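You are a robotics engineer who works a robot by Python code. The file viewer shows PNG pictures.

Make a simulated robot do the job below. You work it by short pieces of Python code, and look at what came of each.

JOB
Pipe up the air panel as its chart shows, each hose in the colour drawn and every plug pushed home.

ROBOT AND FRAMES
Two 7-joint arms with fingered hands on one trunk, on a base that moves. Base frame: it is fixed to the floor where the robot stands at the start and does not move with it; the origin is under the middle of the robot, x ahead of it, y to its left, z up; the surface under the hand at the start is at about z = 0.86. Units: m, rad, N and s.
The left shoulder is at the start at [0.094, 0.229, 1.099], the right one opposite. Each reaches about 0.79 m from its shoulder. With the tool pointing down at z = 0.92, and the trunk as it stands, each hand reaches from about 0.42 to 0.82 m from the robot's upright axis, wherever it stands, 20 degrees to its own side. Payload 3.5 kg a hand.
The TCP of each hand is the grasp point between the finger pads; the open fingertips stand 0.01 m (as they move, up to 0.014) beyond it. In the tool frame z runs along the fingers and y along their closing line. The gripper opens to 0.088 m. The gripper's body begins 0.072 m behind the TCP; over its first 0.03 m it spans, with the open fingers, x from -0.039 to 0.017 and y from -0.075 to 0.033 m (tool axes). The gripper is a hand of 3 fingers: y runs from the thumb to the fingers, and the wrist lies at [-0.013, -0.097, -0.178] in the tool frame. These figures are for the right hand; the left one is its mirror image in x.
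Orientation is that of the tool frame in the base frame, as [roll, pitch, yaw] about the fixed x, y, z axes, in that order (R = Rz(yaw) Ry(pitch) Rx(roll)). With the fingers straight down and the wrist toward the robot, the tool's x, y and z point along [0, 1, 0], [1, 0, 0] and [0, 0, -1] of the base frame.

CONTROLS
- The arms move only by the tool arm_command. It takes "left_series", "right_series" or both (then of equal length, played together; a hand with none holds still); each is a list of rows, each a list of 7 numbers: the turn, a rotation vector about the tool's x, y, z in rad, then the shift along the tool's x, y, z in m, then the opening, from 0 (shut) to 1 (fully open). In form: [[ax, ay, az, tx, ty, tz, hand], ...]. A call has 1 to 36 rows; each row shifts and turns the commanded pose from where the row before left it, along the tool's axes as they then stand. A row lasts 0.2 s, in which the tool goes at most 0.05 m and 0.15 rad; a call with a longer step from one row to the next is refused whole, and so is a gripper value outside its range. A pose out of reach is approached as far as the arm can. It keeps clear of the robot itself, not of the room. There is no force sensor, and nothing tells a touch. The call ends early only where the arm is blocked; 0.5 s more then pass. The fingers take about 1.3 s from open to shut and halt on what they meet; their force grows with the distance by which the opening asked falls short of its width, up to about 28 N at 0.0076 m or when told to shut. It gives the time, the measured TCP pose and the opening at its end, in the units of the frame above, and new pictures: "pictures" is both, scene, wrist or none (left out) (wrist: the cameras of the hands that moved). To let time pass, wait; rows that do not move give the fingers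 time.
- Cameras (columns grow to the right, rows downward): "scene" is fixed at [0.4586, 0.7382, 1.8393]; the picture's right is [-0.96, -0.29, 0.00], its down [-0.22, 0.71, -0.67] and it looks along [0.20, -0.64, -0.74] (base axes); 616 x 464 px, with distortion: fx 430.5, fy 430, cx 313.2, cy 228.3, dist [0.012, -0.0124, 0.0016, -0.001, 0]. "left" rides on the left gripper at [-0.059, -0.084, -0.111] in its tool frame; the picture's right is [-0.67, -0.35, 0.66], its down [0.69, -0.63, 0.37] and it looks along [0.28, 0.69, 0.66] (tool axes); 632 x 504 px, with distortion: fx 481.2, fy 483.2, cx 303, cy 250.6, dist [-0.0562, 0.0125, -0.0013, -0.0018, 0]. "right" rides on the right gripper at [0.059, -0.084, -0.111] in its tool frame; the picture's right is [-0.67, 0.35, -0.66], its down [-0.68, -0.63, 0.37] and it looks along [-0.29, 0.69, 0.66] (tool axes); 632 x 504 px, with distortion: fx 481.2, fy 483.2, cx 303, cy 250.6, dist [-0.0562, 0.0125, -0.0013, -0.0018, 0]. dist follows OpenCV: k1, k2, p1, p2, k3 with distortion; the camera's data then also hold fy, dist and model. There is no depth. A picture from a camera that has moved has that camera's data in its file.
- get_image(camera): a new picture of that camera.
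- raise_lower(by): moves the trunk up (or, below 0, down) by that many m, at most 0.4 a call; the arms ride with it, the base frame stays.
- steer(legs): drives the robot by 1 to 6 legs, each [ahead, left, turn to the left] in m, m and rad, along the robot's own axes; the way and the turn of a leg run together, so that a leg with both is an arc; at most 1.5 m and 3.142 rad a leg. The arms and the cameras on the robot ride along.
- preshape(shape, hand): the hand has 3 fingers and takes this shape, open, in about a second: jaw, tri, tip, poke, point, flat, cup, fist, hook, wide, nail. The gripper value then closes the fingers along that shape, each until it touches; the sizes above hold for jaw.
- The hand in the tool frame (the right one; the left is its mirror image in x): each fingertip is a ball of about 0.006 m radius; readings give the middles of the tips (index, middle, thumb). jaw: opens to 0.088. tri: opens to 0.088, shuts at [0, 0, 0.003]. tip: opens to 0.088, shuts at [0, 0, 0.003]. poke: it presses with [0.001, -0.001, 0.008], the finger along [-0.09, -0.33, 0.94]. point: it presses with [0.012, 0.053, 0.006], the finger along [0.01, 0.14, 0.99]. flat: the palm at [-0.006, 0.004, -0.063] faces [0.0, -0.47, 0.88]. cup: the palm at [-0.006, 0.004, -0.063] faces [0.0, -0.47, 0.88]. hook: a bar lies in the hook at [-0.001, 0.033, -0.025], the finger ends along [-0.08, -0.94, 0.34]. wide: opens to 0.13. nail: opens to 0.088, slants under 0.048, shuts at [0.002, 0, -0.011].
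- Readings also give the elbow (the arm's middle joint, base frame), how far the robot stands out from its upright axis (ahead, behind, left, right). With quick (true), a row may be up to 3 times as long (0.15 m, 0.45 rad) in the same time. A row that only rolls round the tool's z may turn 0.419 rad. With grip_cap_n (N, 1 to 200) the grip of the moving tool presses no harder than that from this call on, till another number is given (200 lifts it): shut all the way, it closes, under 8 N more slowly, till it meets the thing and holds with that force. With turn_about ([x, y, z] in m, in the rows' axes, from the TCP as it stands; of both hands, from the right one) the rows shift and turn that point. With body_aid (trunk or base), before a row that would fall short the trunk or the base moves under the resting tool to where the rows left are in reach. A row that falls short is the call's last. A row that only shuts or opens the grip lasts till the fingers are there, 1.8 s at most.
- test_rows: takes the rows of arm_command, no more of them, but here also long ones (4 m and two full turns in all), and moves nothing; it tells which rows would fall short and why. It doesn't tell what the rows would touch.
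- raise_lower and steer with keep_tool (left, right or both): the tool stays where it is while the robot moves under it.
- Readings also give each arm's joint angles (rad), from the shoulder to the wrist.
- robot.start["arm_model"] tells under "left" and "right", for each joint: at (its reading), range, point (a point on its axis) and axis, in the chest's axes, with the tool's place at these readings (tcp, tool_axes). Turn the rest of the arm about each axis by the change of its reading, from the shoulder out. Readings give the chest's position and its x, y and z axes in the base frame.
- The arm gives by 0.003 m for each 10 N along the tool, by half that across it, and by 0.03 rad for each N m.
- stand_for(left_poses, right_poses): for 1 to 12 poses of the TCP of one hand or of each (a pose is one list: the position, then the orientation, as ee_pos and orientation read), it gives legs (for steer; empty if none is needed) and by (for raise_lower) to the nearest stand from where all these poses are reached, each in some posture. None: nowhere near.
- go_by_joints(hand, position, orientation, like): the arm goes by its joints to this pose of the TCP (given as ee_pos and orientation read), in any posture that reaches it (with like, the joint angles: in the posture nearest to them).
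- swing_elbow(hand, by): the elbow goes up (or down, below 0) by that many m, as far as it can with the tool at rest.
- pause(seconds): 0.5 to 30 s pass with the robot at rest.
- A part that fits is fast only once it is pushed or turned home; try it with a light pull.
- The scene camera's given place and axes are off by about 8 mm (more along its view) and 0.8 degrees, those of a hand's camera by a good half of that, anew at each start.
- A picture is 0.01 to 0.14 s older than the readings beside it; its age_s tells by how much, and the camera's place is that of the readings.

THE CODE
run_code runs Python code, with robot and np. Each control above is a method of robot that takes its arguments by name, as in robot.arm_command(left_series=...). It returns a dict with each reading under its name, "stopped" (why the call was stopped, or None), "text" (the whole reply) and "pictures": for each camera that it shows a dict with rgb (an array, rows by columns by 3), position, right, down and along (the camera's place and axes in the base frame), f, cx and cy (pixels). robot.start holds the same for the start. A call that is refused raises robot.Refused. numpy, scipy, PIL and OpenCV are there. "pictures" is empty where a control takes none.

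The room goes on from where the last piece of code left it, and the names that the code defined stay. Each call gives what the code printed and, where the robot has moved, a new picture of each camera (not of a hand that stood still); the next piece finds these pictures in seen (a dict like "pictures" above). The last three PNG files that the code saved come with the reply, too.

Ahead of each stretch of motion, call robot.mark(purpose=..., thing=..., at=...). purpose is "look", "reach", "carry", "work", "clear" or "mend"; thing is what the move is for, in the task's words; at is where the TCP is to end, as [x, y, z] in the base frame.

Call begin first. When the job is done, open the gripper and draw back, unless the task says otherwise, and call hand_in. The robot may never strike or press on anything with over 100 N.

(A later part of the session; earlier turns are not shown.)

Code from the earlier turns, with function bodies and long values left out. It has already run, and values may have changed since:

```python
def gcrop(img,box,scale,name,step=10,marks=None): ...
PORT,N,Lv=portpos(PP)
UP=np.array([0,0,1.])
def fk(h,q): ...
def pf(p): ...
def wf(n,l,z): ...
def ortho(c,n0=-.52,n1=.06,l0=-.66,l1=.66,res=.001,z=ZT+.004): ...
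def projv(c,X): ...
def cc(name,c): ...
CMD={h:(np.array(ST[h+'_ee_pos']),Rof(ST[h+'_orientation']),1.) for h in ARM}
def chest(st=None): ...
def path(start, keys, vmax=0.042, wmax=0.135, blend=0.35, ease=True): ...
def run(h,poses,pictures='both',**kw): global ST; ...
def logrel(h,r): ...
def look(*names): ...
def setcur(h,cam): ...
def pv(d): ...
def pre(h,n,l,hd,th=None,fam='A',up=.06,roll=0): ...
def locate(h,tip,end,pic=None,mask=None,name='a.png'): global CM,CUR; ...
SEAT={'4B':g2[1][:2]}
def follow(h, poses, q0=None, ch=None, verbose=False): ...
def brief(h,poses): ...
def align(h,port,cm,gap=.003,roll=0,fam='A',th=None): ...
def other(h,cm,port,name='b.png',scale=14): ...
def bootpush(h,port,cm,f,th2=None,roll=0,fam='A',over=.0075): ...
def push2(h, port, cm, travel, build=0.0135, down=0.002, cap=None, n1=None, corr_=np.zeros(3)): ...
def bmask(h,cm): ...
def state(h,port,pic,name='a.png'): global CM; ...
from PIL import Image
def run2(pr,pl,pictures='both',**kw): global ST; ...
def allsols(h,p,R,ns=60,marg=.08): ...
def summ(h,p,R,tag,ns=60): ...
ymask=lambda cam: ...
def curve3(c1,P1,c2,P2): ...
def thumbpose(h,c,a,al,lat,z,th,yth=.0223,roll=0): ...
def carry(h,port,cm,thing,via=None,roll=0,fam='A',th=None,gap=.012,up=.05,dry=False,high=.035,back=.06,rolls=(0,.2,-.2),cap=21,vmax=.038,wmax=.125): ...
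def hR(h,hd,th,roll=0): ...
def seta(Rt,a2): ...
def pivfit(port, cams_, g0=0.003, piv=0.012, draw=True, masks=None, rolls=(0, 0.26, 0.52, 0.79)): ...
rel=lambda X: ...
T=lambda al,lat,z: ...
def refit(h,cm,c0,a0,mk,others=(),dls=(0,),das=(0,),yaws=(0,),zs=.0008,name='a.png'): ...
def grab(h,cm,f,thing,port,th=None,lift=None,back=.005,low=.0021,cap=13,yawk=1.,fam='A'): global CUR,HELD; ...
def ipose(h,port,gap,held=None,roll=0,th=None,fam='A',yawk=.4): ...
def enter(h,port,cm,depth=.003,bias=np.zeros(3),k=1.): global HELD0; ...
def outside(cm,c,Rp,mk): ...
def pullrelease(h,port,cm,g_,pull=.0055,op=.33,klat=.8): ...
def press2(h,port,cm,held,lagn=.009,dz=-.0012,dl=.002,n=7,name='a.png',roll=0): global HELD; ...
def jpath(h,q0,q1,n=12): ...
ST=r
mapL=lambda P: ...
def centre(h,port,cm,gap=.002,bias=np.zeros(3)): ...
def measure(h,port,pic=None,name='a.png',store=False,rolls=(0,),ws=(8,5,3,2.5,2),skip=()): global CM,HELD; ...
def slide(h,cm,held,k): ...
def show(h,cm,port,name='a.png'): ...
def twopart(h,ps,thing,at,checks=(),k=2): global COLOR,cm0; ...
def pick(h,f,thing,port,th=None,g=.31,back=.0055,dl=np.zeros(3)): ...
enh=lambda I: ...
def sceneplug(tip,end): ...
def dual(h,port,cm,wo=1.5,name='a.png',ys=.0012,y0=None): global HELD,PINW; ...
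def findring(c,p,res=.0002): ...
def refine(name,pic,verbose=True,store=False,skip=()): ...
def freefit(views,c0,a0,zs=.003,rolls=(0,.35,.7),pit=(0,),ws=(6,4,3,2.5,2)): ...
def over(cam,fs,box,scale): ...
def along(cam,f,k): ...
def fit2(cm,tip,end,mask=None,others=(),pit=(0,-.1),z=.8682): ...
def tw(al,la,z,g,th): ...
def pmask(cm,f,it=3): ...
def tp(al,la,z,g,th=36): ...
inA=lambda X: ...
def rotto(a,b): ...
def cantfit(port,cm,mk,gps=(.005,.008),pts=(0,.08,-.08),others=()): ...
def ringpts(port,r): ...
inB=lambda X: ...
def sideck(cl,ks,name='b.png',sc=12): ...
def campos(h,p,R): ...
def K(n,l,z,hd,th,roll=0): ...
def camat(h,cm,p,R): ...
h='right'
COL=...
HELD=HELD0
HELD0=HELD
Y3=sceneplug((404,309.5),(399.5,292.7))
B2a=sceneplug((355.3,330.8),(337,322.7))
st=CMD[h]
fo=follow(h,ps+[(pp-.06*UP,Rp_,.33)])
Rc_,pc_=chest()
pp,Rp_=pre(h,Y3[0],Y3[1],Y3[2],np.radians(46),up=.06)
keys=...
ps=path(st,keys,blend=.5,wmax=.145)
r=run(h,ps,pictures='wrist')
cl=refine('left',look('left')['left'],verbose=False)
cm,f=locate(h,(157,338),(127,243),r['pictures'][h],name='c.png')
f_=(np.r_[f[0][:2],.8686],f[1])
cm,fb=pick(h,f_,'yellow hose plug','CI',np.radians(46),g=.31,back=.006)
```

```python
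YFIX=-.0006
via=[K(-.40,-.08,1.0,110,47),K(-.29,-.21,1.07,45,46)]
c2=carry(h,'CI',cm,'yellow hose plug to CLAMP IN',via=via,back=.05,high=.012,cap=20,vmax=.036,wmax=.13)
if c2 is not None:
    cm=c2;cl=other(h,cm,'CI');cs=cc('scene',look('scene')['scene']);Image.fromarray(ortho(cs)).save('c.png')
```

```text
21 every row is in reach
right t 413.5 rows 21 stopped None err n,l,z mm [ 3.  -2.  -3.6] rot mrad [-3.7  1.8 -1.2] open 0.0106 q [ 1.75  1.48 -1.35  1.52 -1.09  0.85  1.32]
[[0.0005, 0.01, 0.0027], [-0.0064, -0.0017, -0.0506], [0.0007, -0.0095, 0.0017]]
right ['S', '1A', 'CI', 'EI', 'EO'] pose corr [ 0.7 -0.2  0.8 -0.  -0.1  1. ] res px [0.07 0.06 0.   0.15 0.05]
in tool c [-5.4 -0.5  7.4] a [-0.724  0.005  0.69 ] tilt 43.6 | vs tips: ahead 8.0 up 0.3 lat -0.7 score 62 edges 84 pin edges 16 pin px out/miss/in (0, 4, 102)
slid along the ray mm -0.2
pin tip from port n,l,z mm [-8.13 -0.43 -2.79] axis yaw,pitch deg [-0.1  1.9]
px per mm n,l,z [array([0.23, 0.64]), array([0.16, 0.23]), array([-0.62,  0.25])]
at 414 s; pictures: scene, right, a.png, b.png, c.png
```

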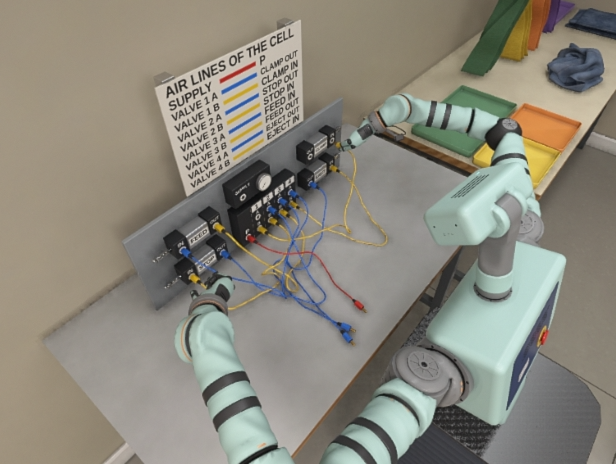

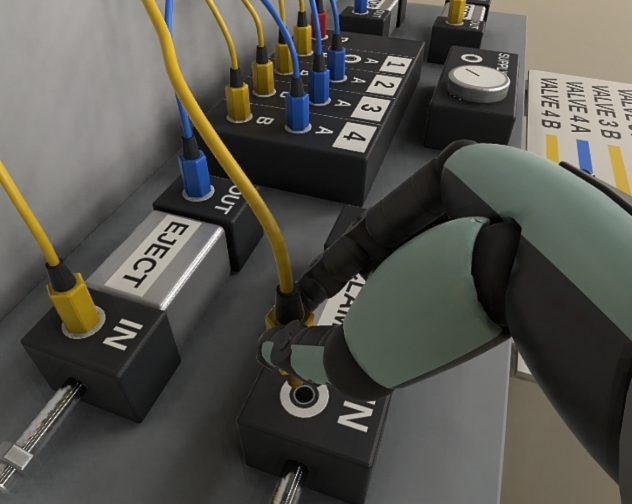

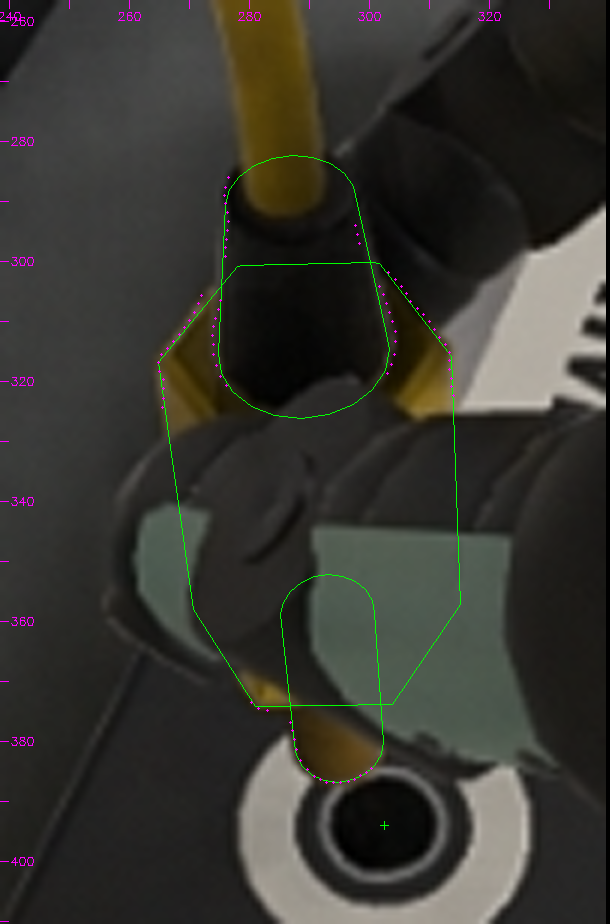

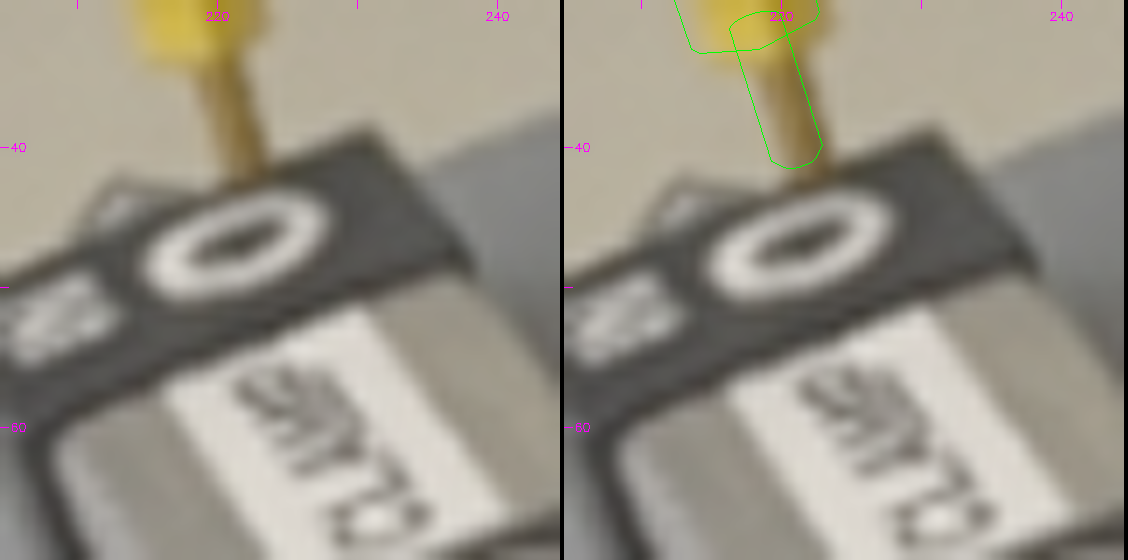

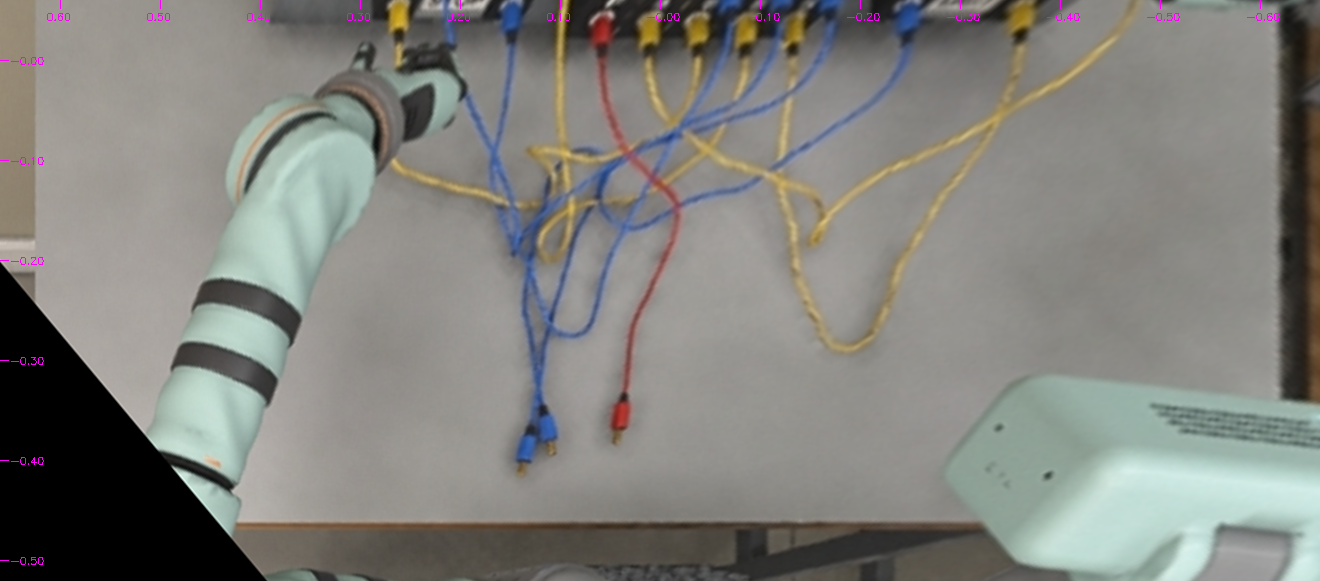

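```python
cm,_=measure(h,'CI',None,name=None);dual(h,'CI',cm,ys=.002,y0=-.0002,name='a.png')
ct,at=HELD[0],HELD[1][:,0];print((ct-at*((ct-[0,0,.003])@at))[1]);cl=other(h,cm,'CI')
```

```text
right ['S', '1A', 'CI', 'EI', 'EO'] pose corr [ 1.   0.2 -0.3 -0.1 -1.4 -0.3] res px [0.05 0.08 0.04 0.11 0.15]
in tool c [-5.6 -0.1  7.9] a [-0.726  0.001  0.687] tilt 43.4 | vs tips: ahead 8.4 up 0.2 lat -0.4 score 58 edges 82 pin edges 14 pin px out/miss/in (0, 6, 94)
slid along the ray mm -0.9
pin tip from port n,l,z mm [-7.38 -0.13 -3.41] axis yaw,pitch deg [-0.3  2.1]
edges [81, 41] rms [0.41, 0.39]
tip [-6.6  0.2 -3.6] yaw,pitch [-0.8  2.4] c [-5.5464  0.056   7.9377]
0.0001208984107677415
px per mm n,l,z [array([0.23, 0.64]), array([0.16, 0.23]), array([-0.62,  0.25])]
at 414 s; pictures: a.png, b.png
```

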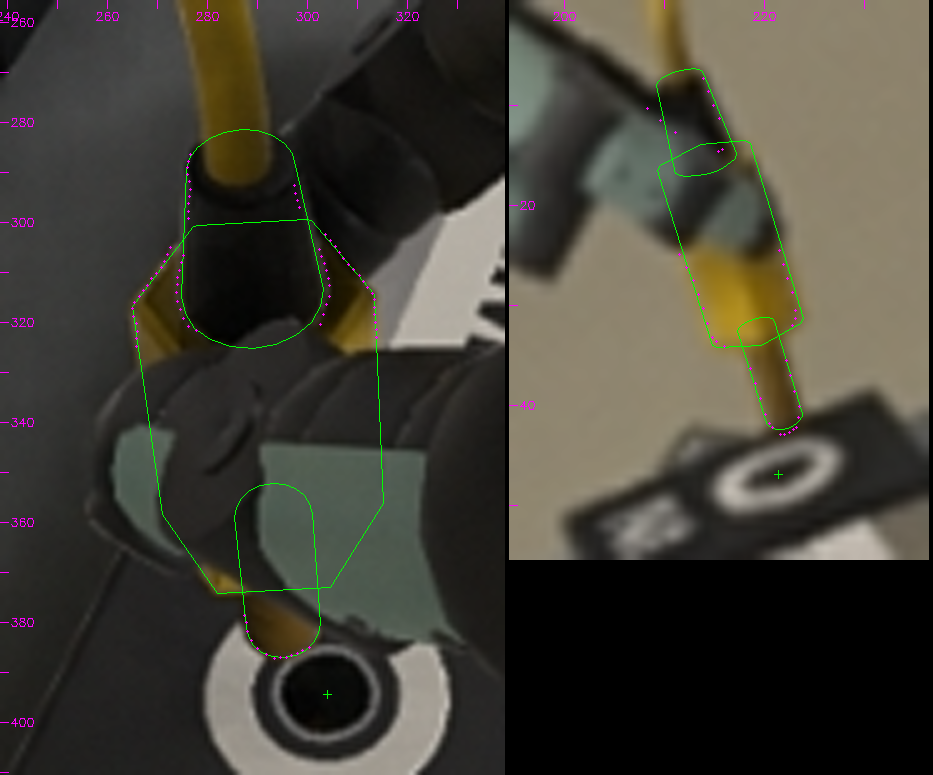

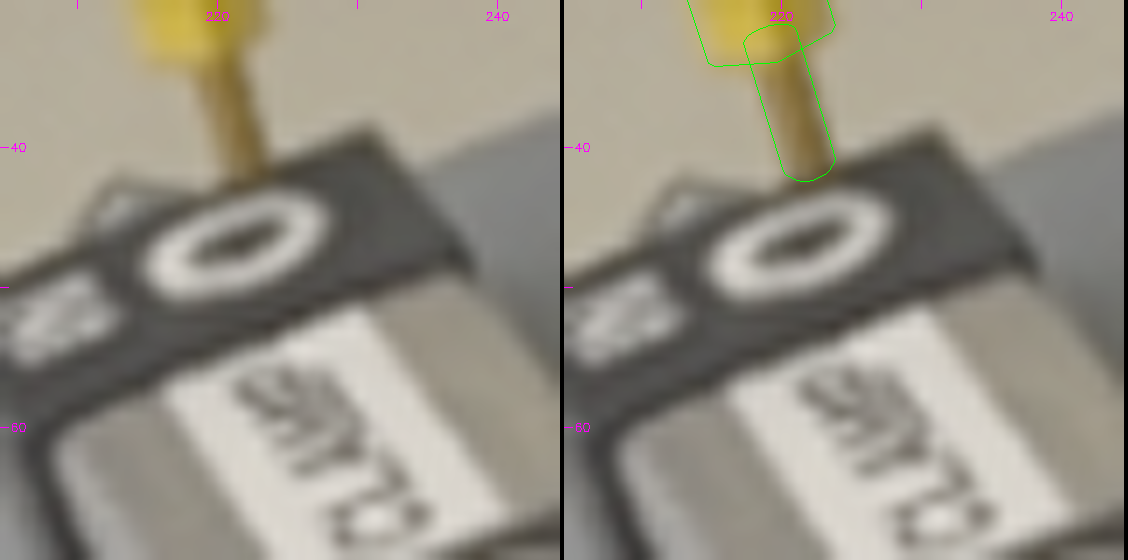

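```python
YFIX=.0001;cm=align(h,'CI',cm,gap=.0035);cl=other(h,cm,'CI')
```

```text
right t 414.5 rows 1 stopped None err n,l,z mm [-1.3  0.1 -0.1] rot mrad [ 1.4 -0.3  0.7] open 0.0106 q [ 1.78  1.45 -1.36  1.46 -1.1   0.94  1.29]
right ['S', '1A', 'CI', 'EI', 'EO'] pose corr [-0.2  1.  -0.2  0.8  1.3 -0.7] res px [0.07 0.06 0.03 0.23 0.13]
in tool c [-5.7 -0.3  7.7] a [-0.731 -0.009  0.683] tilt 43.0 | vs tips: ahead 8.4 up 0.2 lat -0.6 score 61 edges 88 pin edges 16 pin px out/miss/in (0, 0, 136)
slid along the ray mm 0.8
pin tip from port n,l,z mm [-4.55 -0.07  1.1 ] axis yaw,pitch deg [-0.3  0.1]
px per mm n,l,z [array([0.23, 0.63]), array([0.16, 0.23]), array([-0.62,  0.25])]
at 415 s; pictures: scene, right, a.png, b.png
```

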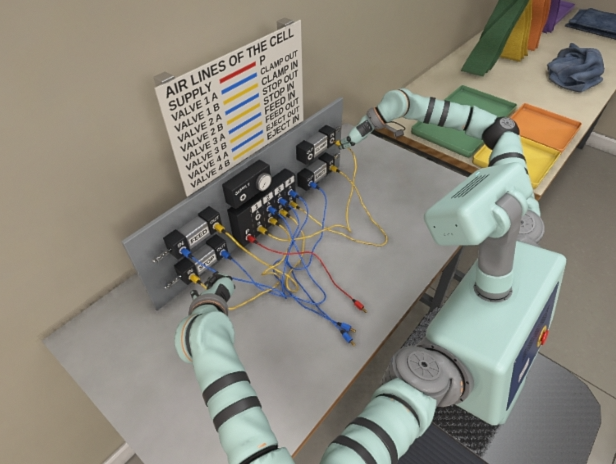

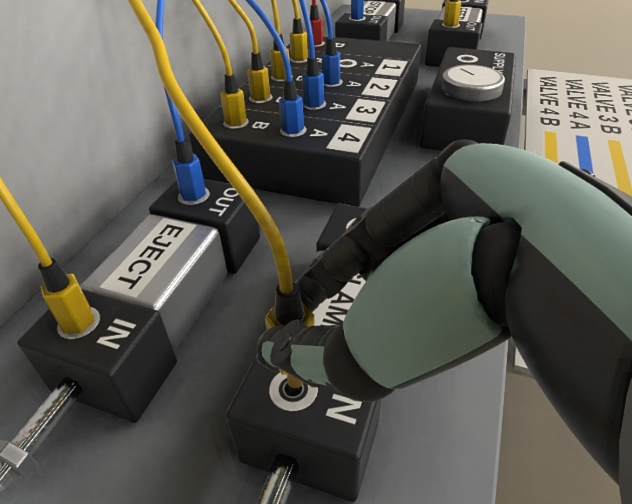

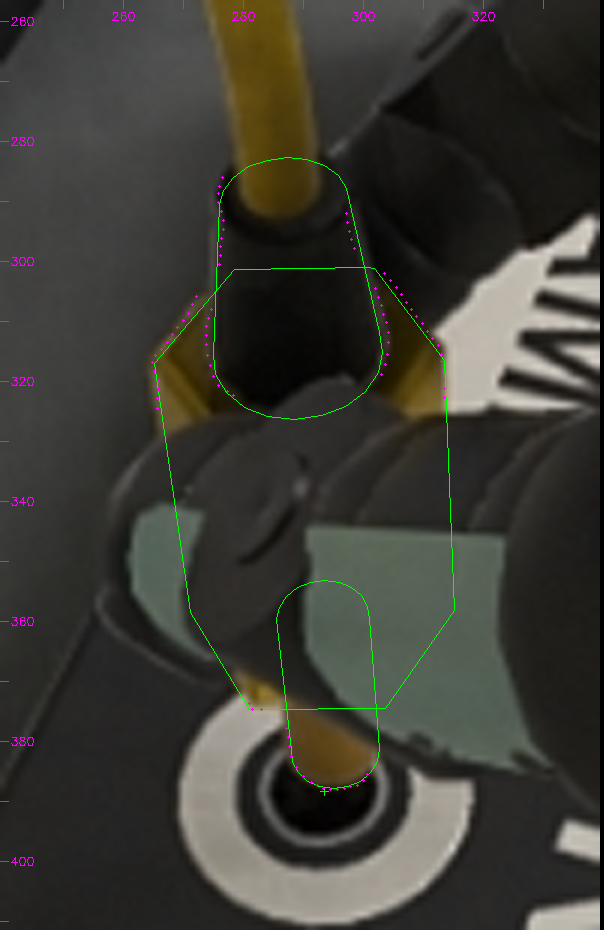

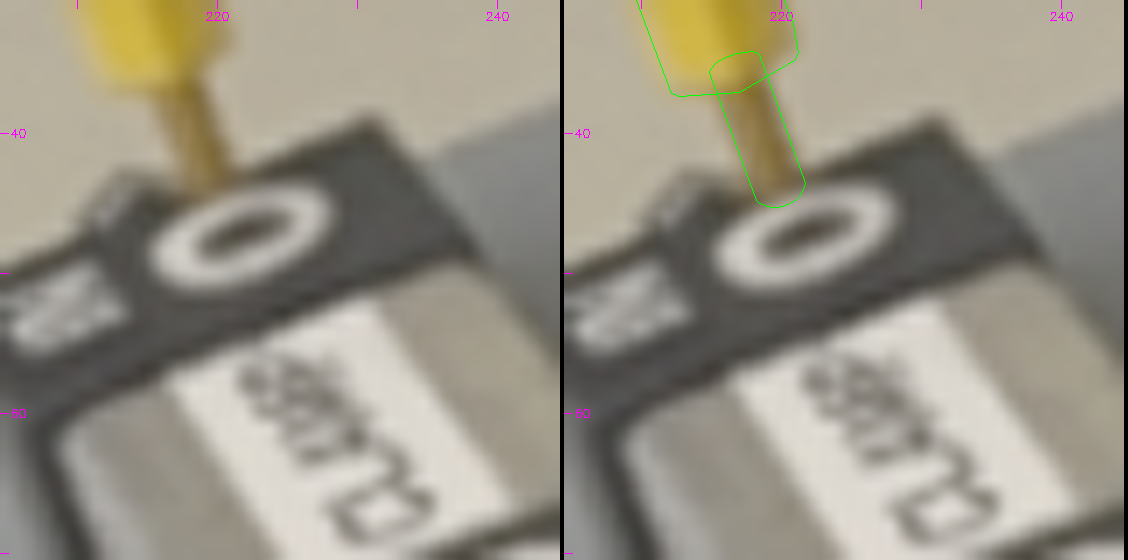

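```python
cm=enter(h,'CI',cm,depth=.0055);cl=other(h,cm,'CI')
```

```text
right t 415.6 rows 3 stopped None err n,l,z mm [-0.6  0.8  0.8] rot mrad [-2.  -0.2  2.3] open 0.0106 q [ 1.78  1.42 -1.36  1.4  -1.1   0.96  1.27]
[  0.5  10.    2.7   1.8 -10.4   3.3]
right ['S', '1A', 'CO', 'CI', 'EI', 'EO'] pose corr [ 0.1 -0.2  0.1 -0.  -0.   2.2] res px [0.02 0.03 0.06 0.04 0.06 0.13]
in tool c [-4.3 -0.4  7.3] a [-0.692  0.037  0.72 ] tilt 46.1 | vs tips: ahead 6.8 up 1.0 lat -0.2 score 35 edges 81 pin edges 11 pin px out/miss/in (8, 13, 14)
slid along the ray mm 1.4
pin tip from port n,l,z mm [ 4.25  1.95 -1.46] axis yaw,pitch deg [ 2.4 -3. ]
lag [ 0.4 -0.4 -0.7]
px per mm n,l,z [array([0.23, 0.63]), array([0.16, 0.23]), array([-0.62,  0.25])]
at 416 s; pictures: scene, right, a.png, b.png
```

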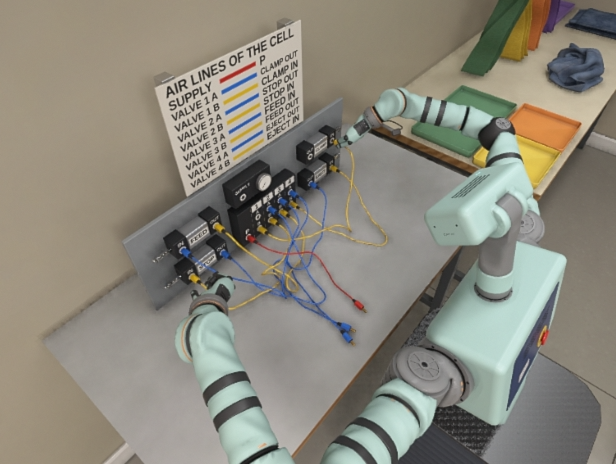

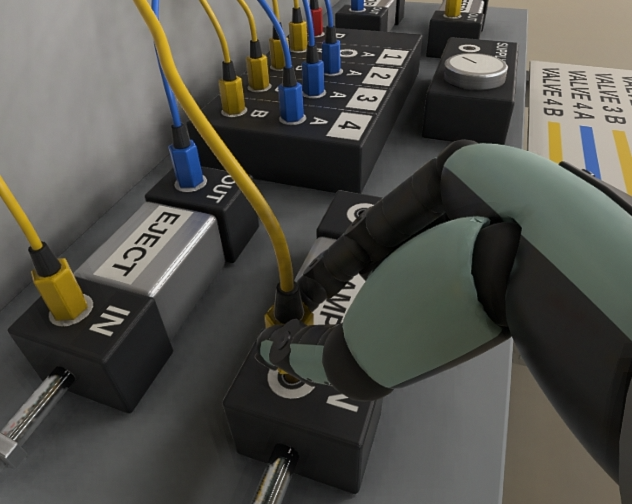

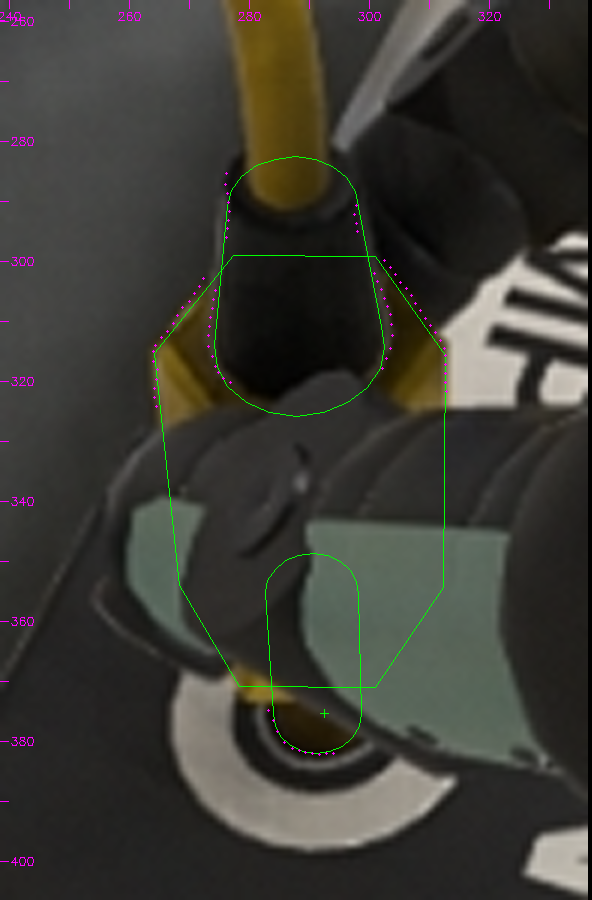

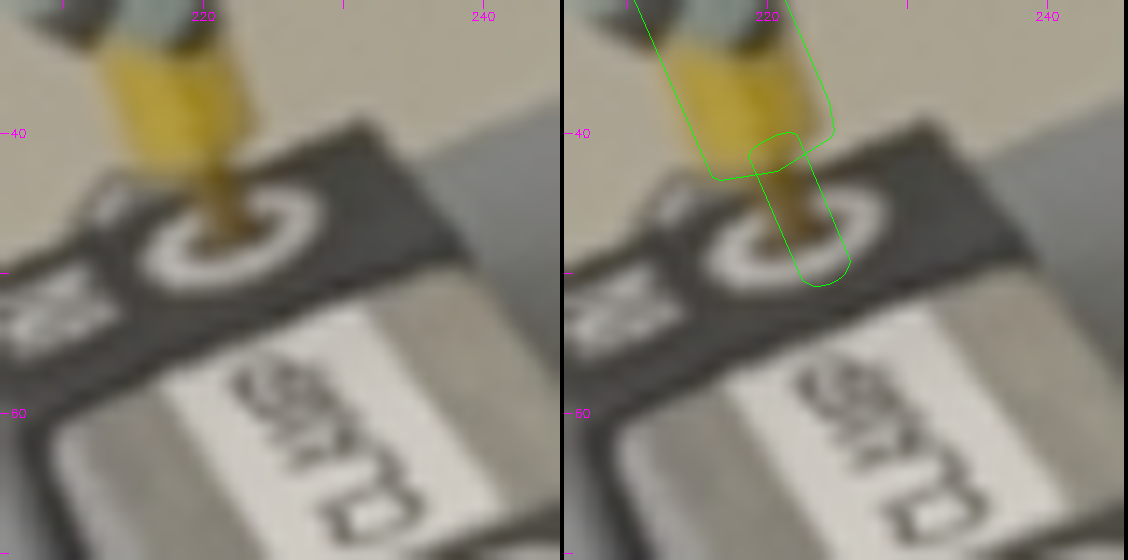

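```python
cm,g=press2(h,'CI',cm,HELD0,lagn=.012,dl=.0016,dz=-.0012,n=7)
SEAT['CI']=g[1][:2];cl=refine('left',look('left')['left'],verbose=False);sideck(cl,['CI'],'b.png')
```

```text
to go 9.0 lat [-0.  -0.6 -0.7]
right t 417.4 rows 7 stopped None err n,l,z mm [-7.2  1.9  3. ] rot mrad [-3.2  5.2 -3.4] open 0.0099 q [ 1.78  1.35 -1.35  1.29 -1.09  1.    1.2 ]
[ 0.5 10.   2.7  3.1 -9.8  1.6]
right ['S', '1A', 'CO', 'EI', 'EO'] pose corr [ 0.3 -0.2  0.9  0.2 -0.4  1.3] res px [0.01 0.03 0.07 0.21 0.19]
lag [ 7.2 -0.9 -2.6] tips from face [-15.5  -0.7   0.9]
gap mm 0.3 score 46 [-12.3  -0.   -0. ]
CI gap mm 1.0 score 47 centre [-13.   -0.5   0.2] yaw,pitch [ 1.4 -0.5]
at 417 s; pictures: scene, right, a.png, b.png
```

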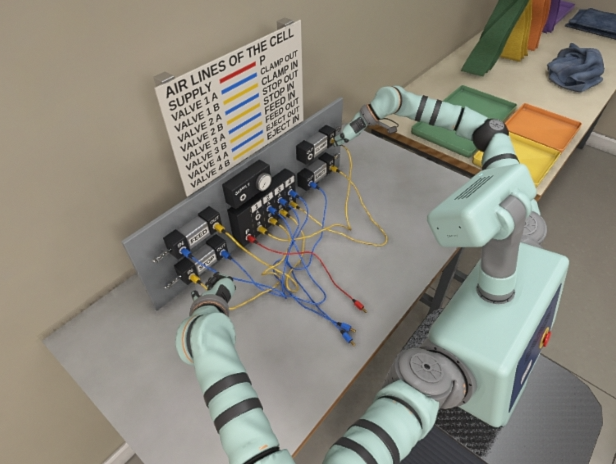

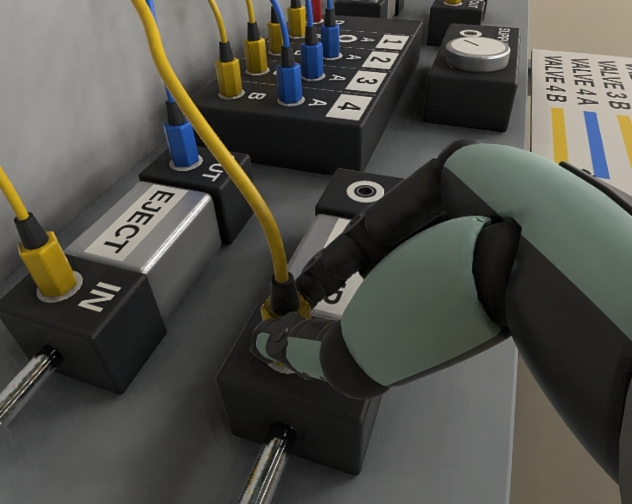

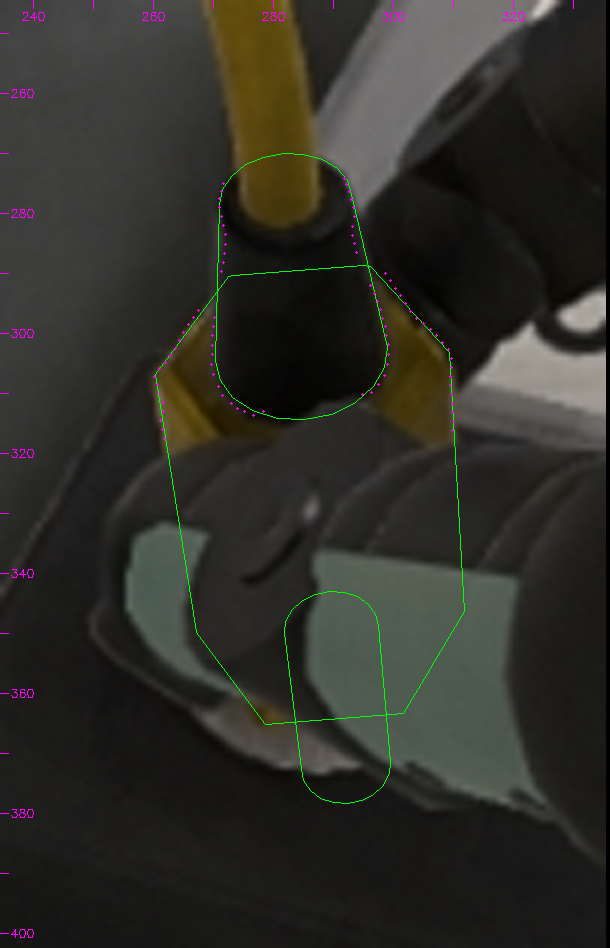

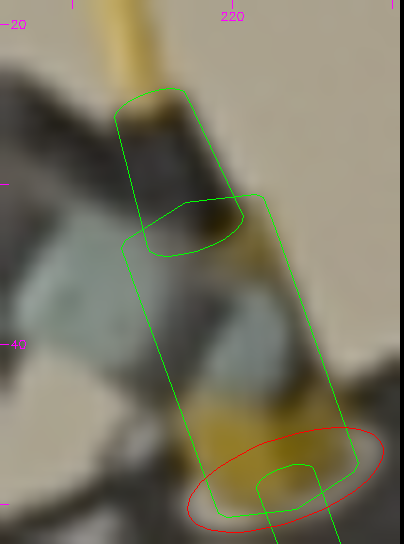

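```python
cm,g=pullrelease(h,'CI',cm,g);YFIX=None;cmR=cm
for k in ('EI','EO','4A','4B','3A','3B'):
    COLOR=COL[k];pivfit(k,[cmR])
COLOR='red';hl='left'
for n_,l_,z_,hd,th in ((-.13,-.31,1.10,0,45),(-.13,-.31,1.11,5,52),(-.14,-.31,1.12,0,55)):
    c=camat('right',cmR,wf(n_,l_,z_),hR('right',hd,th));print((n_,l_,z_,hd,th),pf(c['position']),np.round(projv(c,np.array([PORT[k] for k in ('S','1A','CO')]+[PORT['S']-.04*N,PORT['CO']-.04*N]))).tolist())
cs=cc('scene',look('scene')['scene']);gcrop(cs['rgb'],(300,260,420,360),9,'c.png')
print(np.round(ST['left_joint angles'],2))
```

```text
right t 418.4 rows 3 stopped None err n,l,z mm [ 3.4  1.9 -0. ] rot mrad [ 0.5 -1.8 -0.4] open 0.0095 q [ 1.78  1.38 -1.35  1.35 -1.1   0.98  1.24]
[ 0.5 10.   2.7  0.8 -9.5  2.2]
pull lag [-3.1 -0.5  0.4]
gap mm 0.0 score 40 [-12.   -0.   -0.1]
right t 419.7 rows 1 stopped None err n,l,z mm [ 2.6 -1.6  0.4] rot mrad [ 0.8 -2.8 -1.1] open 0.0272 q [ 1.78  1.38 -1.35  1.35 -1.1   0.98  1.24]
[ -0.9  20.    3.5   0.4 -21.    2.4]
gap mm -0.2 score 52 [-11.8  -0.1  -0.1]
EI gap mm 0.2 score 104 centre [-12.2   0.1  -0.3] yaw,pitch [-0.3  0.8]
EO gap mm 0.8 score 55 centre [-12.8   0.2  -0. ] yaw,pitch [-0.5  0.1]
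4A gap mm 0.7 score 51 centre [-12.7   0.   -0.2] yaw,pitch [-0.   0.5]
4B gap mm 0.6 score 53 centre [-12.6   0.2   0.1] yaw,pitch [-0.5 -0.2]
3A gap mm 0.5 score 41 centre [-12.5  -0.   -0. ] yaw,pitch [0.  0.1]
3B gap mm 0.4 score 49 centre [-12.4   0.2   0. ] yaw,pitch [-0.4  0.1]
(-0.13, -0.31, 1.1, 0, 45) [-0.2532 -0.4036  1.1393] [[403.0, 125.0], [302.0, 126.0], [291.0, 287.0], [408.0, 90.0], [290.0, 246.0]]
(-0.13, -0.31, 1.11, 5, 52) [-0.2484 -0.4143  1.134 ] [[372.0, 148.0], [274.0, 138.0], [251.0, 291.0], [380.0, 115.0], [255.0, 249.0]]
(-0.14, -0.31, 1.12, 0, 55) [-0.2682 -0.4036  1.1373] [[365.0, 118.0], [265.0, 105.0], [237.0, 268.0], [373.0, 85.0], [240.0, 229.0]]
[ 1.84  2.02 -1.36  1.96  2.68 -0.74 -1.64]
at 420 s; pictures: scene, right, a.png, c.png
```

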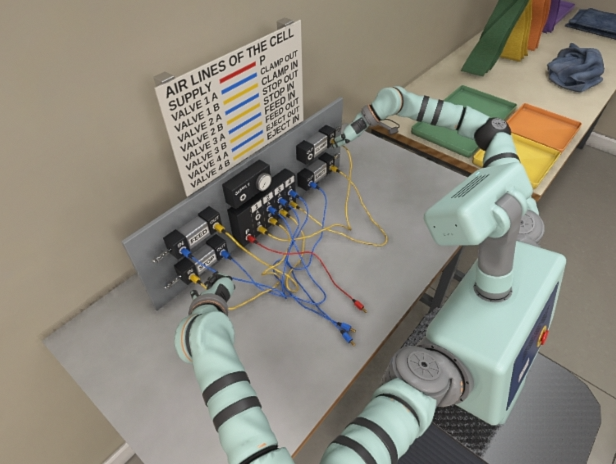

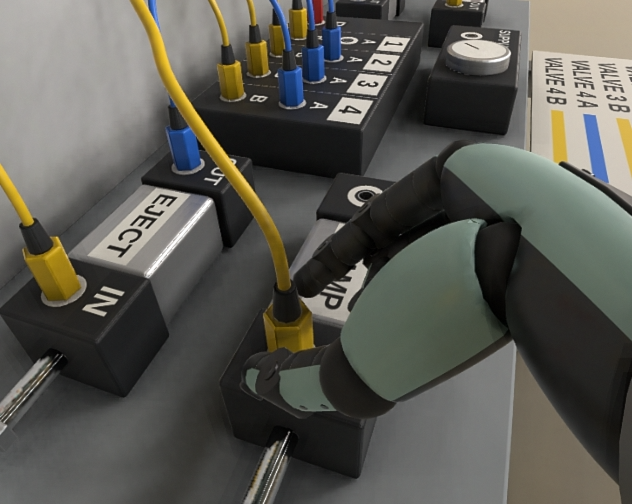

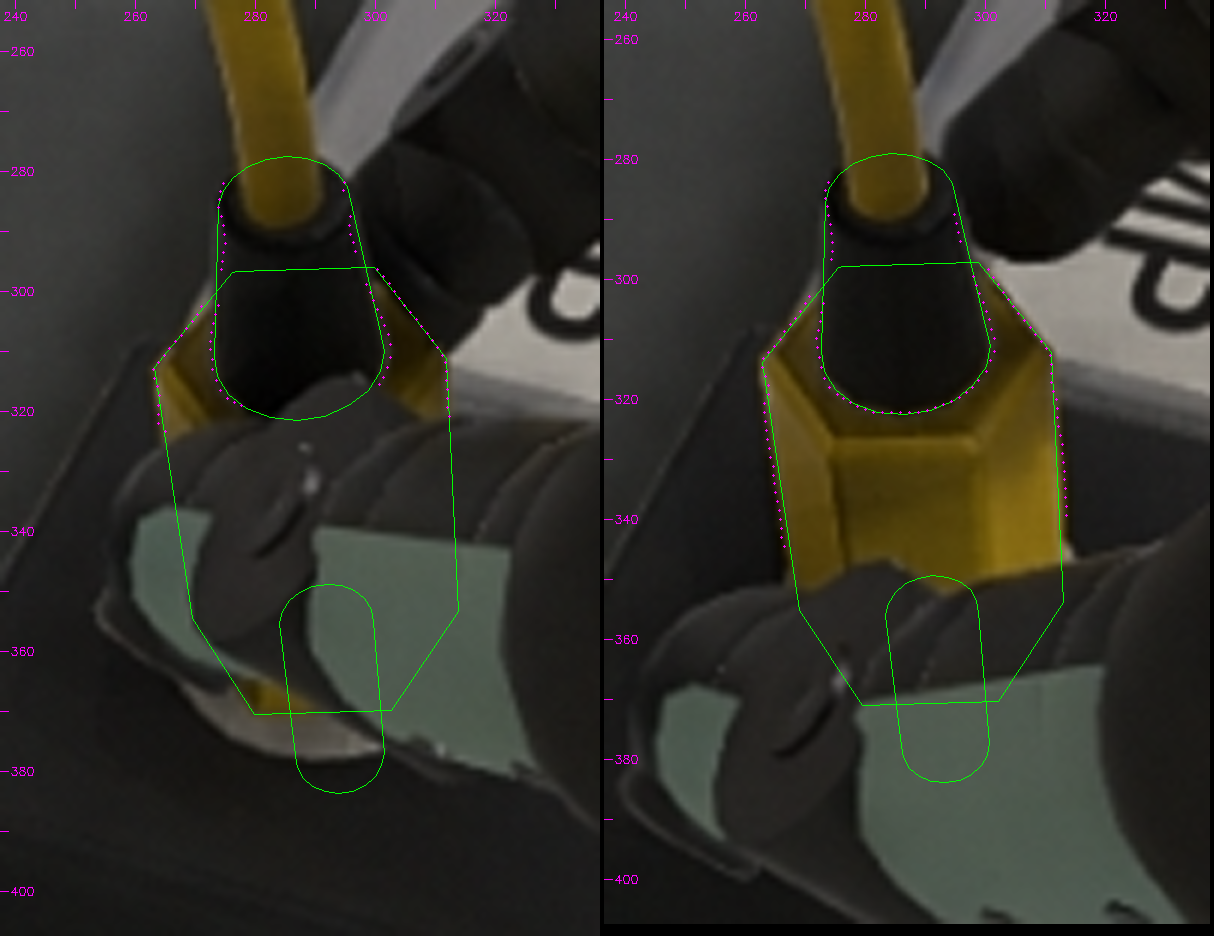

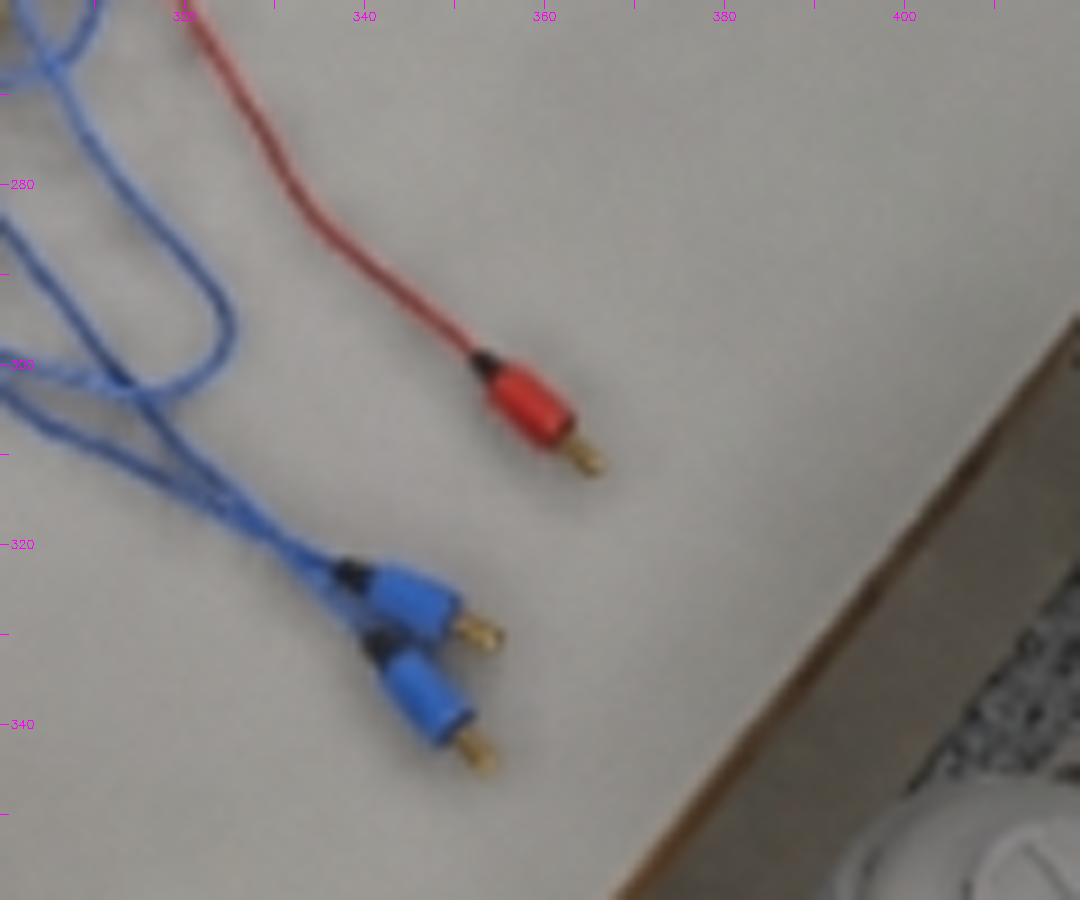

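```python
h='left';COLOR='blue';cl=refine('left',look('left')['left'],verbose=False);setcur(h,cl);st=CMD[h]
c=camat('right',cmR,wf(-.16,-.25,1.14),hR('right',5,55));print(pf(c['position']),np.round(projv(c,np.array([PORT[k] for k in ('S','1A','CO')]+[PORT['S']-.04*N,PORT['CO']-.04*N]))).tolist())
def KL(n,l,z,hd,th,g=0,roll=0): R=hR('left',hd,th,roll);return (wf(n,l,z)-R@[0,0,.0033],R,g)
for th in (35,42):
    pp,Rp_=pre(h,B2a[0]-.012,B2a[1]+.002,B2a[2],np.radians(th),up=.06)
    keys=[KL(-.25,.27,1.07,-45,48,.33),KL(-.34,.17,1.0,-115,40,.33),(pp,Rp_,.45)]
    ps=path(st,keys,blend=.5,wmax=.145);print(len(ps),brief(h,ps+[(pp-.06*UP,Rp_,.33)]),campos(h,pp-.06*UP,Rp_))
    fo=follow(h,ps+[(pp-.06*UP,Rp_,.33)]);Rc_,pc_=chest()
    for q,o in fo[::5]+[fo[-1]]:
        pts=fk(h,q)[2]@Rc_.T+pc_;print(o,np.round(q,2),'wrist',np.round(pf(pts[5]),2),'elbow',np.round(pf(pts[3]),2))
print(brief(h,[KL(-.17,.0,1.12,0,45),KL(-.1,-.183,1.07,0,45),KL(-.01,-.183,1.045,0,45)]))
```

```text
[-0.2795 -0.3544  1.1573] [[319.0, 183.0], [216.0, 168.0], [160.0, 355.0], [327.0, 150.0], [159.0, 316.0]]
22 left hand would fall short: row 3, 4, 5, 6, 7, 8, 9, 10, 11, 12, 13, 14, 15, 16, 17, 18, 19, 20, 21, 22, 23 (row 3: joint 1, 5 at its end (1 is at the shoulder); short by 0.004 m and 0.035 rad; another posture of the arm reaches the last pose; with body_aid the robot looks for a place from which the rows are in reach) (array([-0.2467,  0.0614,  0.9269]), array([-0.2638,  0.0441,  1.0231]))
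True [ 1.97  2.   -1.51  1.94  2.76 -0.82 -1.71] wrist [-0.32  0.45  1.22] elbow [-0.59  0.52  1.17]
False [ 2.94  2.04 -2.54  2.09  2.83 -1.16 -1.89] wrist [-0.33  0.4   1.18] elbow [-0.58  0.53  1.15]
False [ 0.79  1.33 -0.13  1.9   2.83 -1.82 -1.62] wrist [-0.26  0.38  1.14] elbow [-0.48  0.51  1.03]
False [ 2.12  1.37 -1.85  2.18  2.83 -1.59 -2.43] wrist [-0.28  0.22  1.11] elbow [-0.42  0.45  1.2 ]
False [ 2.41  0.94 -2.13  2.06  2.83 -1.74 -2.85] wrist [-0.27  0.11  1.11] elbow [-0.37  0.33  1.26]
False [ 2.23  0.74 -2.1   1.95  2.83 -1.74 -2.89] wrist [-0.26  0.08  1.03] elbow [-0.33  0.29  1.22]
22 left hand would fall short: row 3, 4, 5, 6, 7, 8, 9, 10, 11, 12, 13, 14, 15, 16, 17, 18, 19, 20, 21, 22, 23 (row 3: joint 1, 5 at its end (1 is at the shoulder); short by 0.004 m and 0.035 rad; another posture of the arm reaches the last pose; with body_aid the robot looks for a place from which the rows are in reach) (array([-0.2404,  0.0629,  0.9126]), array([-0.246 ,  0.0482,  1.0105]))
True [ 1.97  2.   -1.51  1.94  2.76 -0.82 -1.71] wrist [-0.32  0.45  1.22] elbow [-0.59  0.52  1.17]
False [ 2.94  2.04 -2.54  2.09  2.83 -1.16 -1.89] wrist [-0.33  0.4   1.18] elbow [-0.58  0.53  1.15]
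False [ 0.79  1.33 -0.13  1.9   2.83 -1.82 -1.62] wrist [-0.26  0.38  1.14] elbow [-0.48  0.51  1.03]
False [ 2.06  1.38 -1.79  2.18  2.83 -1.59 -2.42] wrist [-0.28  0.22  1.11] elbow [-0.42  0.45  1.19]
False [ 2.3   0.98 -2.06  2.04  2.83 -1.79 -2.87] wrist [-0.26  0.12  1.09] elbow [-0.37  0.35  1.24]
False [ 2.14  0.81 -2.03  1.92  2.83 -1.82 -2.9 ] wrist [-0.25  0.09  1.03] elbow [-0.33  0.31  1.2 ]
every row is in reach
at 420 s; pictures: scene
```

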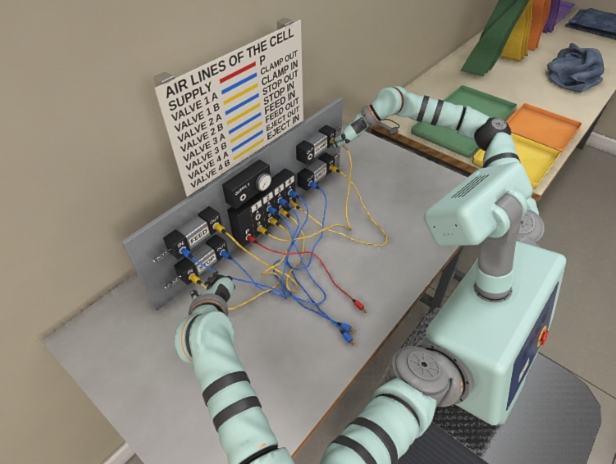

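```python
pp,Rp_=pre(h,B2a[0]-.012,B2a[1]+.002,B2a[2],np.radians(36),up=.06)
S_=summ(h,pp,Rp_,'hover',ns=80)
back=[KL(-.35,.12,.99,-150,38),KL(-.27,.12,1.05,-75,42),KL(-.15,.06,1.04,-10,42),KL(-.09,.045,.99,0,42),KL(-.01,.045,.968,0,45)]
pb=path((pp,Rp_,0),[(pp-.06*UP,Rp_,0)]+back,blend=.5,vmax=.05,wmax=.14)
for sg in (-1,1):
    L=sorted([s for s in S_ if s[0][5]*sg>0],key=lambda s:s[1][2])
    for s in L[len(L)//2:len(L)//2+1]:
        fo=follow(h,pb,q0=s[0]);print(sg,np.round(s[0],2),[int(o) for q,o in fo]);[print('   ',np.round(q,2)) for q,o in fo[::5]+[fo[-1]]]
```

```text
hover 17
    [ 1.78  0.79 -1.38  1.91 -2.75 -2.78 -1.86] [-0.31  0.33  1.11]
    [ 1.79  0.79 -1.4   1.91 -2.78 -2.75 -1.91] [-0.31  0.33  1.12]
    [ 1.79  0.79 -1.4   1.91 -2.78 -2.75 -1.91] [-0.31  0.33  1.12]
    [ 1.78  0.79 -1.38  1.91 -2.06  2.78 -1.17] [-0.31  0.33  1.11]
    [ 1.86  0.8  -1.47  1.91 -1.9   2.62 -1.09] [-0.31  0.32  1.13]
    [ 2.56  0.54 -2.35  1.89 -1.    1.83 -1.22] [-0.37  0.21  1.29]
-1 [ 1.79  0.79 -1.4   1.91 -2.78 -2.75 -1.91] [1, 1, 1, 1, 1, 1, 1, 1, 1, 1, 1, 1, 1, 1, 1, 1, 1, 1, 1, 1, 1, 1, 1, 1, 1, 1]
    [ 1.7   0.76 -1.37  1.9  -2.83 -2.78 -1.86]
    [ 1.9   0.99 -1.41  1.73 -2.65 -2.55 -1.89]
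    [ 2.05  1.23 -1.62  1.73 -2.81 -1.94 -2.05]
    [ 2.48  1.3  -2.17  1.85 -2.83 -1.21 -2.2 ]
    [ 2.73  1.06 -2.47  1.95 -2.62 -0.41 -2.32]
    [ 2.34  0.72 -2.34  1.43 -2.46 -0.18 -2.43]
    [ 2.34  0.72 -2.34  1.43 -2.46 -0.18 -2.43]
1 [ 1.86  0.8  -1.47  1.91 -1.9   2.62 -1.09] [1, 1, 1, 1, 1, 1, 1, 1, 1, 1, 1, 1, 1, 1, 1, 1, 1, 1, 1, 1, 1, 1, 1, 1, 1, 1]
    [ 1.86  0.78 -1.56  1.9  -1.82  2.47 -1.01]
    [ 2.14  0.99 -1.74  1.73 -1.32  2.36 -0.84]
    [ 1.86  1.22 -1.35  1.73 -1.05  2.   -0.08]
    [ 1.67  1.33 -1.08  1.85 -0.96  1.39  0.73]
    [ 1.79  1.26 -1.2   1.96 -1.44  0.83  1.85]
    [ 1.66  0.86 -1.2   1.44 -1.9   0.76  2.1 ]
    [ 1.66  0.86 -1.2   1.44 -1.9   0.76  2.1 ]
at 420 s; pictures: none, as the robot has not moved
```

```python
res_=[]
for w1 in [(-.30,.27,1.01,0,42),(-.33,.24,.99,5,40),(-.28,.22,1.02,0,35),(-.33,.2,1.0,-10,42),(-.36,.2,.99,0,50),(-.3,.2,1.03,0,25),(-.36,.25,1.0,15,42)]:
  for w2 in [(-.35,.15,.98,-60,42),(-.36,.12,.98,-50,50),(-.35,.15,1.0,-60,25)]:
    keys=[KL(*w1,.33),KL(*w2,.33),KL(-.37,.12,.96,-120,38,.4),(pp,Rp_,.45)]
    ps=path(st,keys,blend=.5,wmax=.145);ps_=ps+[(pp-.06*UP,Rp_,.33)]
    if len(ps_)>36: ps_=ps_[::2]+[ps_[-1]]
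    t=brief(h,ps_);i=t.find('(row');print(w1,w2,len(ps),t[:30] if 'every' in t else t[i:i+90])
```

```text
(-0.3, 0.27, 1.01, 0, 42) (-0.35, 0.15, 0.98, -60, 42) 26 (row 11: joint 3, 5 at its end (1 is at the shoulder); short by 0.013 m and 0.122 rad; ano
(-0.3, 0.27, 1.01, 0, 42) (-0.36, 0.12, 0.98, -50, 50) 26 (row 11: joint 4, 5 at its end (1 is at the shoulder); short by 0.009 m and 0.087 rad; ano
(-0.3, 0.27, 1.01, 0, 42) (-0.35, 0.15, 1.0, -60, 25) 26 (row 13: joint 5 at its end (1 is at the shoulder); short by 0.012 m and 0.157 rad; anothe
(-0.33, 0.24, 0.99, 5, 40) (-0.35, 0.15, 0.98, -60, 42) 28 (row 6: joint 4, 5 at its end (1 is at the shoulder); short by 0.018 m and 0.017 rad; anot
(-0.33, 0.24, 0.99, 5, 40) (-0.36, 0.12, 0.98, -50, 50) 28 (row 5: joint 4 at its end (1 is at the shoulder); short by 0.006 m and 0.0 rad; another p
(-0.33, 0.24, 0.99, 5, 40) (-0.35, 0.15, 1.0, -60, 25) 28 (row 6: joint 4, 5 at its end (1 is at the shoulder); short by 0.018 m and 0.035 rad; anot
(-0.28, 0.22, 1.02, 0, 35) (-0.35, 0.15, 0.98, -60, 42) 26 (row 14: joint 5 at its end (1 is at the shoulder); short by 0.003 m and 0.052 rad; anothe
(-0.28, 0.22, 1.02, 0, 35) (-0.36, 0.12, 0.98, -50, 50) 27 (row 16: joint 5 at its end (1 is at the shoulder); short by 0.002 m and 0.087 rad; anothe
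(-0.28, 0.22, 1.02, 0, 35) (-0.35, 0.15, 1.0, -60, 25) 27 (row 13: joint 5 at its end (1 is at the shoulder); short by 0.005 m and 0.07 rad; another
(-0.33, 0.2, 1.0, -10, 42) (-0.35, 0.15, 0.98, -60, 42) 26 (row 7: joint 4, 5 at its end (1 is at the shoulder); short by 0.014 m and 0.035 rad; anot
(-0.33, 0.2, 1.0, -10, 42) (-0.36, 0.12, 0.98, -50, 50) 27 (row 7: joint 4, 5 at its end (1 is at the shoulder); short by 0.028 m and 0.07 rad; anoth
(-0.33, 0.2, 1.0, -10, 42) (-0.35, 0.15, 1.0, -60, 25) 27 (row 14: joint 5 at its end (1 is at the shoulder); short by 0.006 m and 0.157 rad; anothe
(-0.36, 0.2, 0.99, 0, 50) (-0.35, 0.15, 0.98, -60, 42) 28 (row 5: joint 4, 5 at its end (1 is at the shoulder); short by 0.029 m and 0.017 rad; anot
(-0.36, 0.2, 0.99, 0, 50) (-0.36, 0.12, 0.98, -50, 50) 28 (row 5: joint 4, 5 at its end (1 is at the shoulder); short by 0.03 m and 0.017 rad; anoth
(-0.36, 0.2, 0.99, 0, 50) (-0.35, 0.15, 1.0, -60, 25) 29 (row 5: joint 4 at its end (1 is at the shoulder); short by 0.03 m and 0.017 rad; another 
(-0.3, 0.2, 1.03, 0, 25) (-0.35, 0.15, 0.98, -60, 42) 27 (row 15: joint 5 at its end (1 is at the shoulder); short by 0.004 m and 0.087 rad; anothe
(-0.3, 0.2, 1.03, 0, 25) (-0.36, 0.12, 0.98, -50, 50) 28 (row 17: joint 5 at its end (1 is at the shoulder); short by 0.002 m and 0.087 rad; anothe
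(-0.3, 0.2, 1.03, 0, 25) (-0.35, 0.15, 1.0, -60, 25) 27 (row 13: joint 5 at its end (1 is at the shoulder); short by 0.003 m and 0.052 rad; anothe
(-0.36, 0.25, 1.0, 15, 42) (-0.35, 0.15, 0.98, -60, 42) 29 (row 5: joint 4 at its end (1 is at the shoulder); short by 0.035 m and 0.052 rad; another
(-0.36, 0.25, 1.0, 15, 42) (-0.36, 0.12, 0.98, -50, 50) 29 (row 5: joint 4 at its end (1 is at the shoulder); short by 0.037 m and 0.052 rad; another
(-0.36, 0.25, 1.0, 15, 42) (-0.35, 0.15, 1.0, -60, 25) 30 (row 5: joint 4 at its end (1 is at the shoulder); short by 0.033 m and 0.052 rad; another
at 420 s; pictures: scene
```

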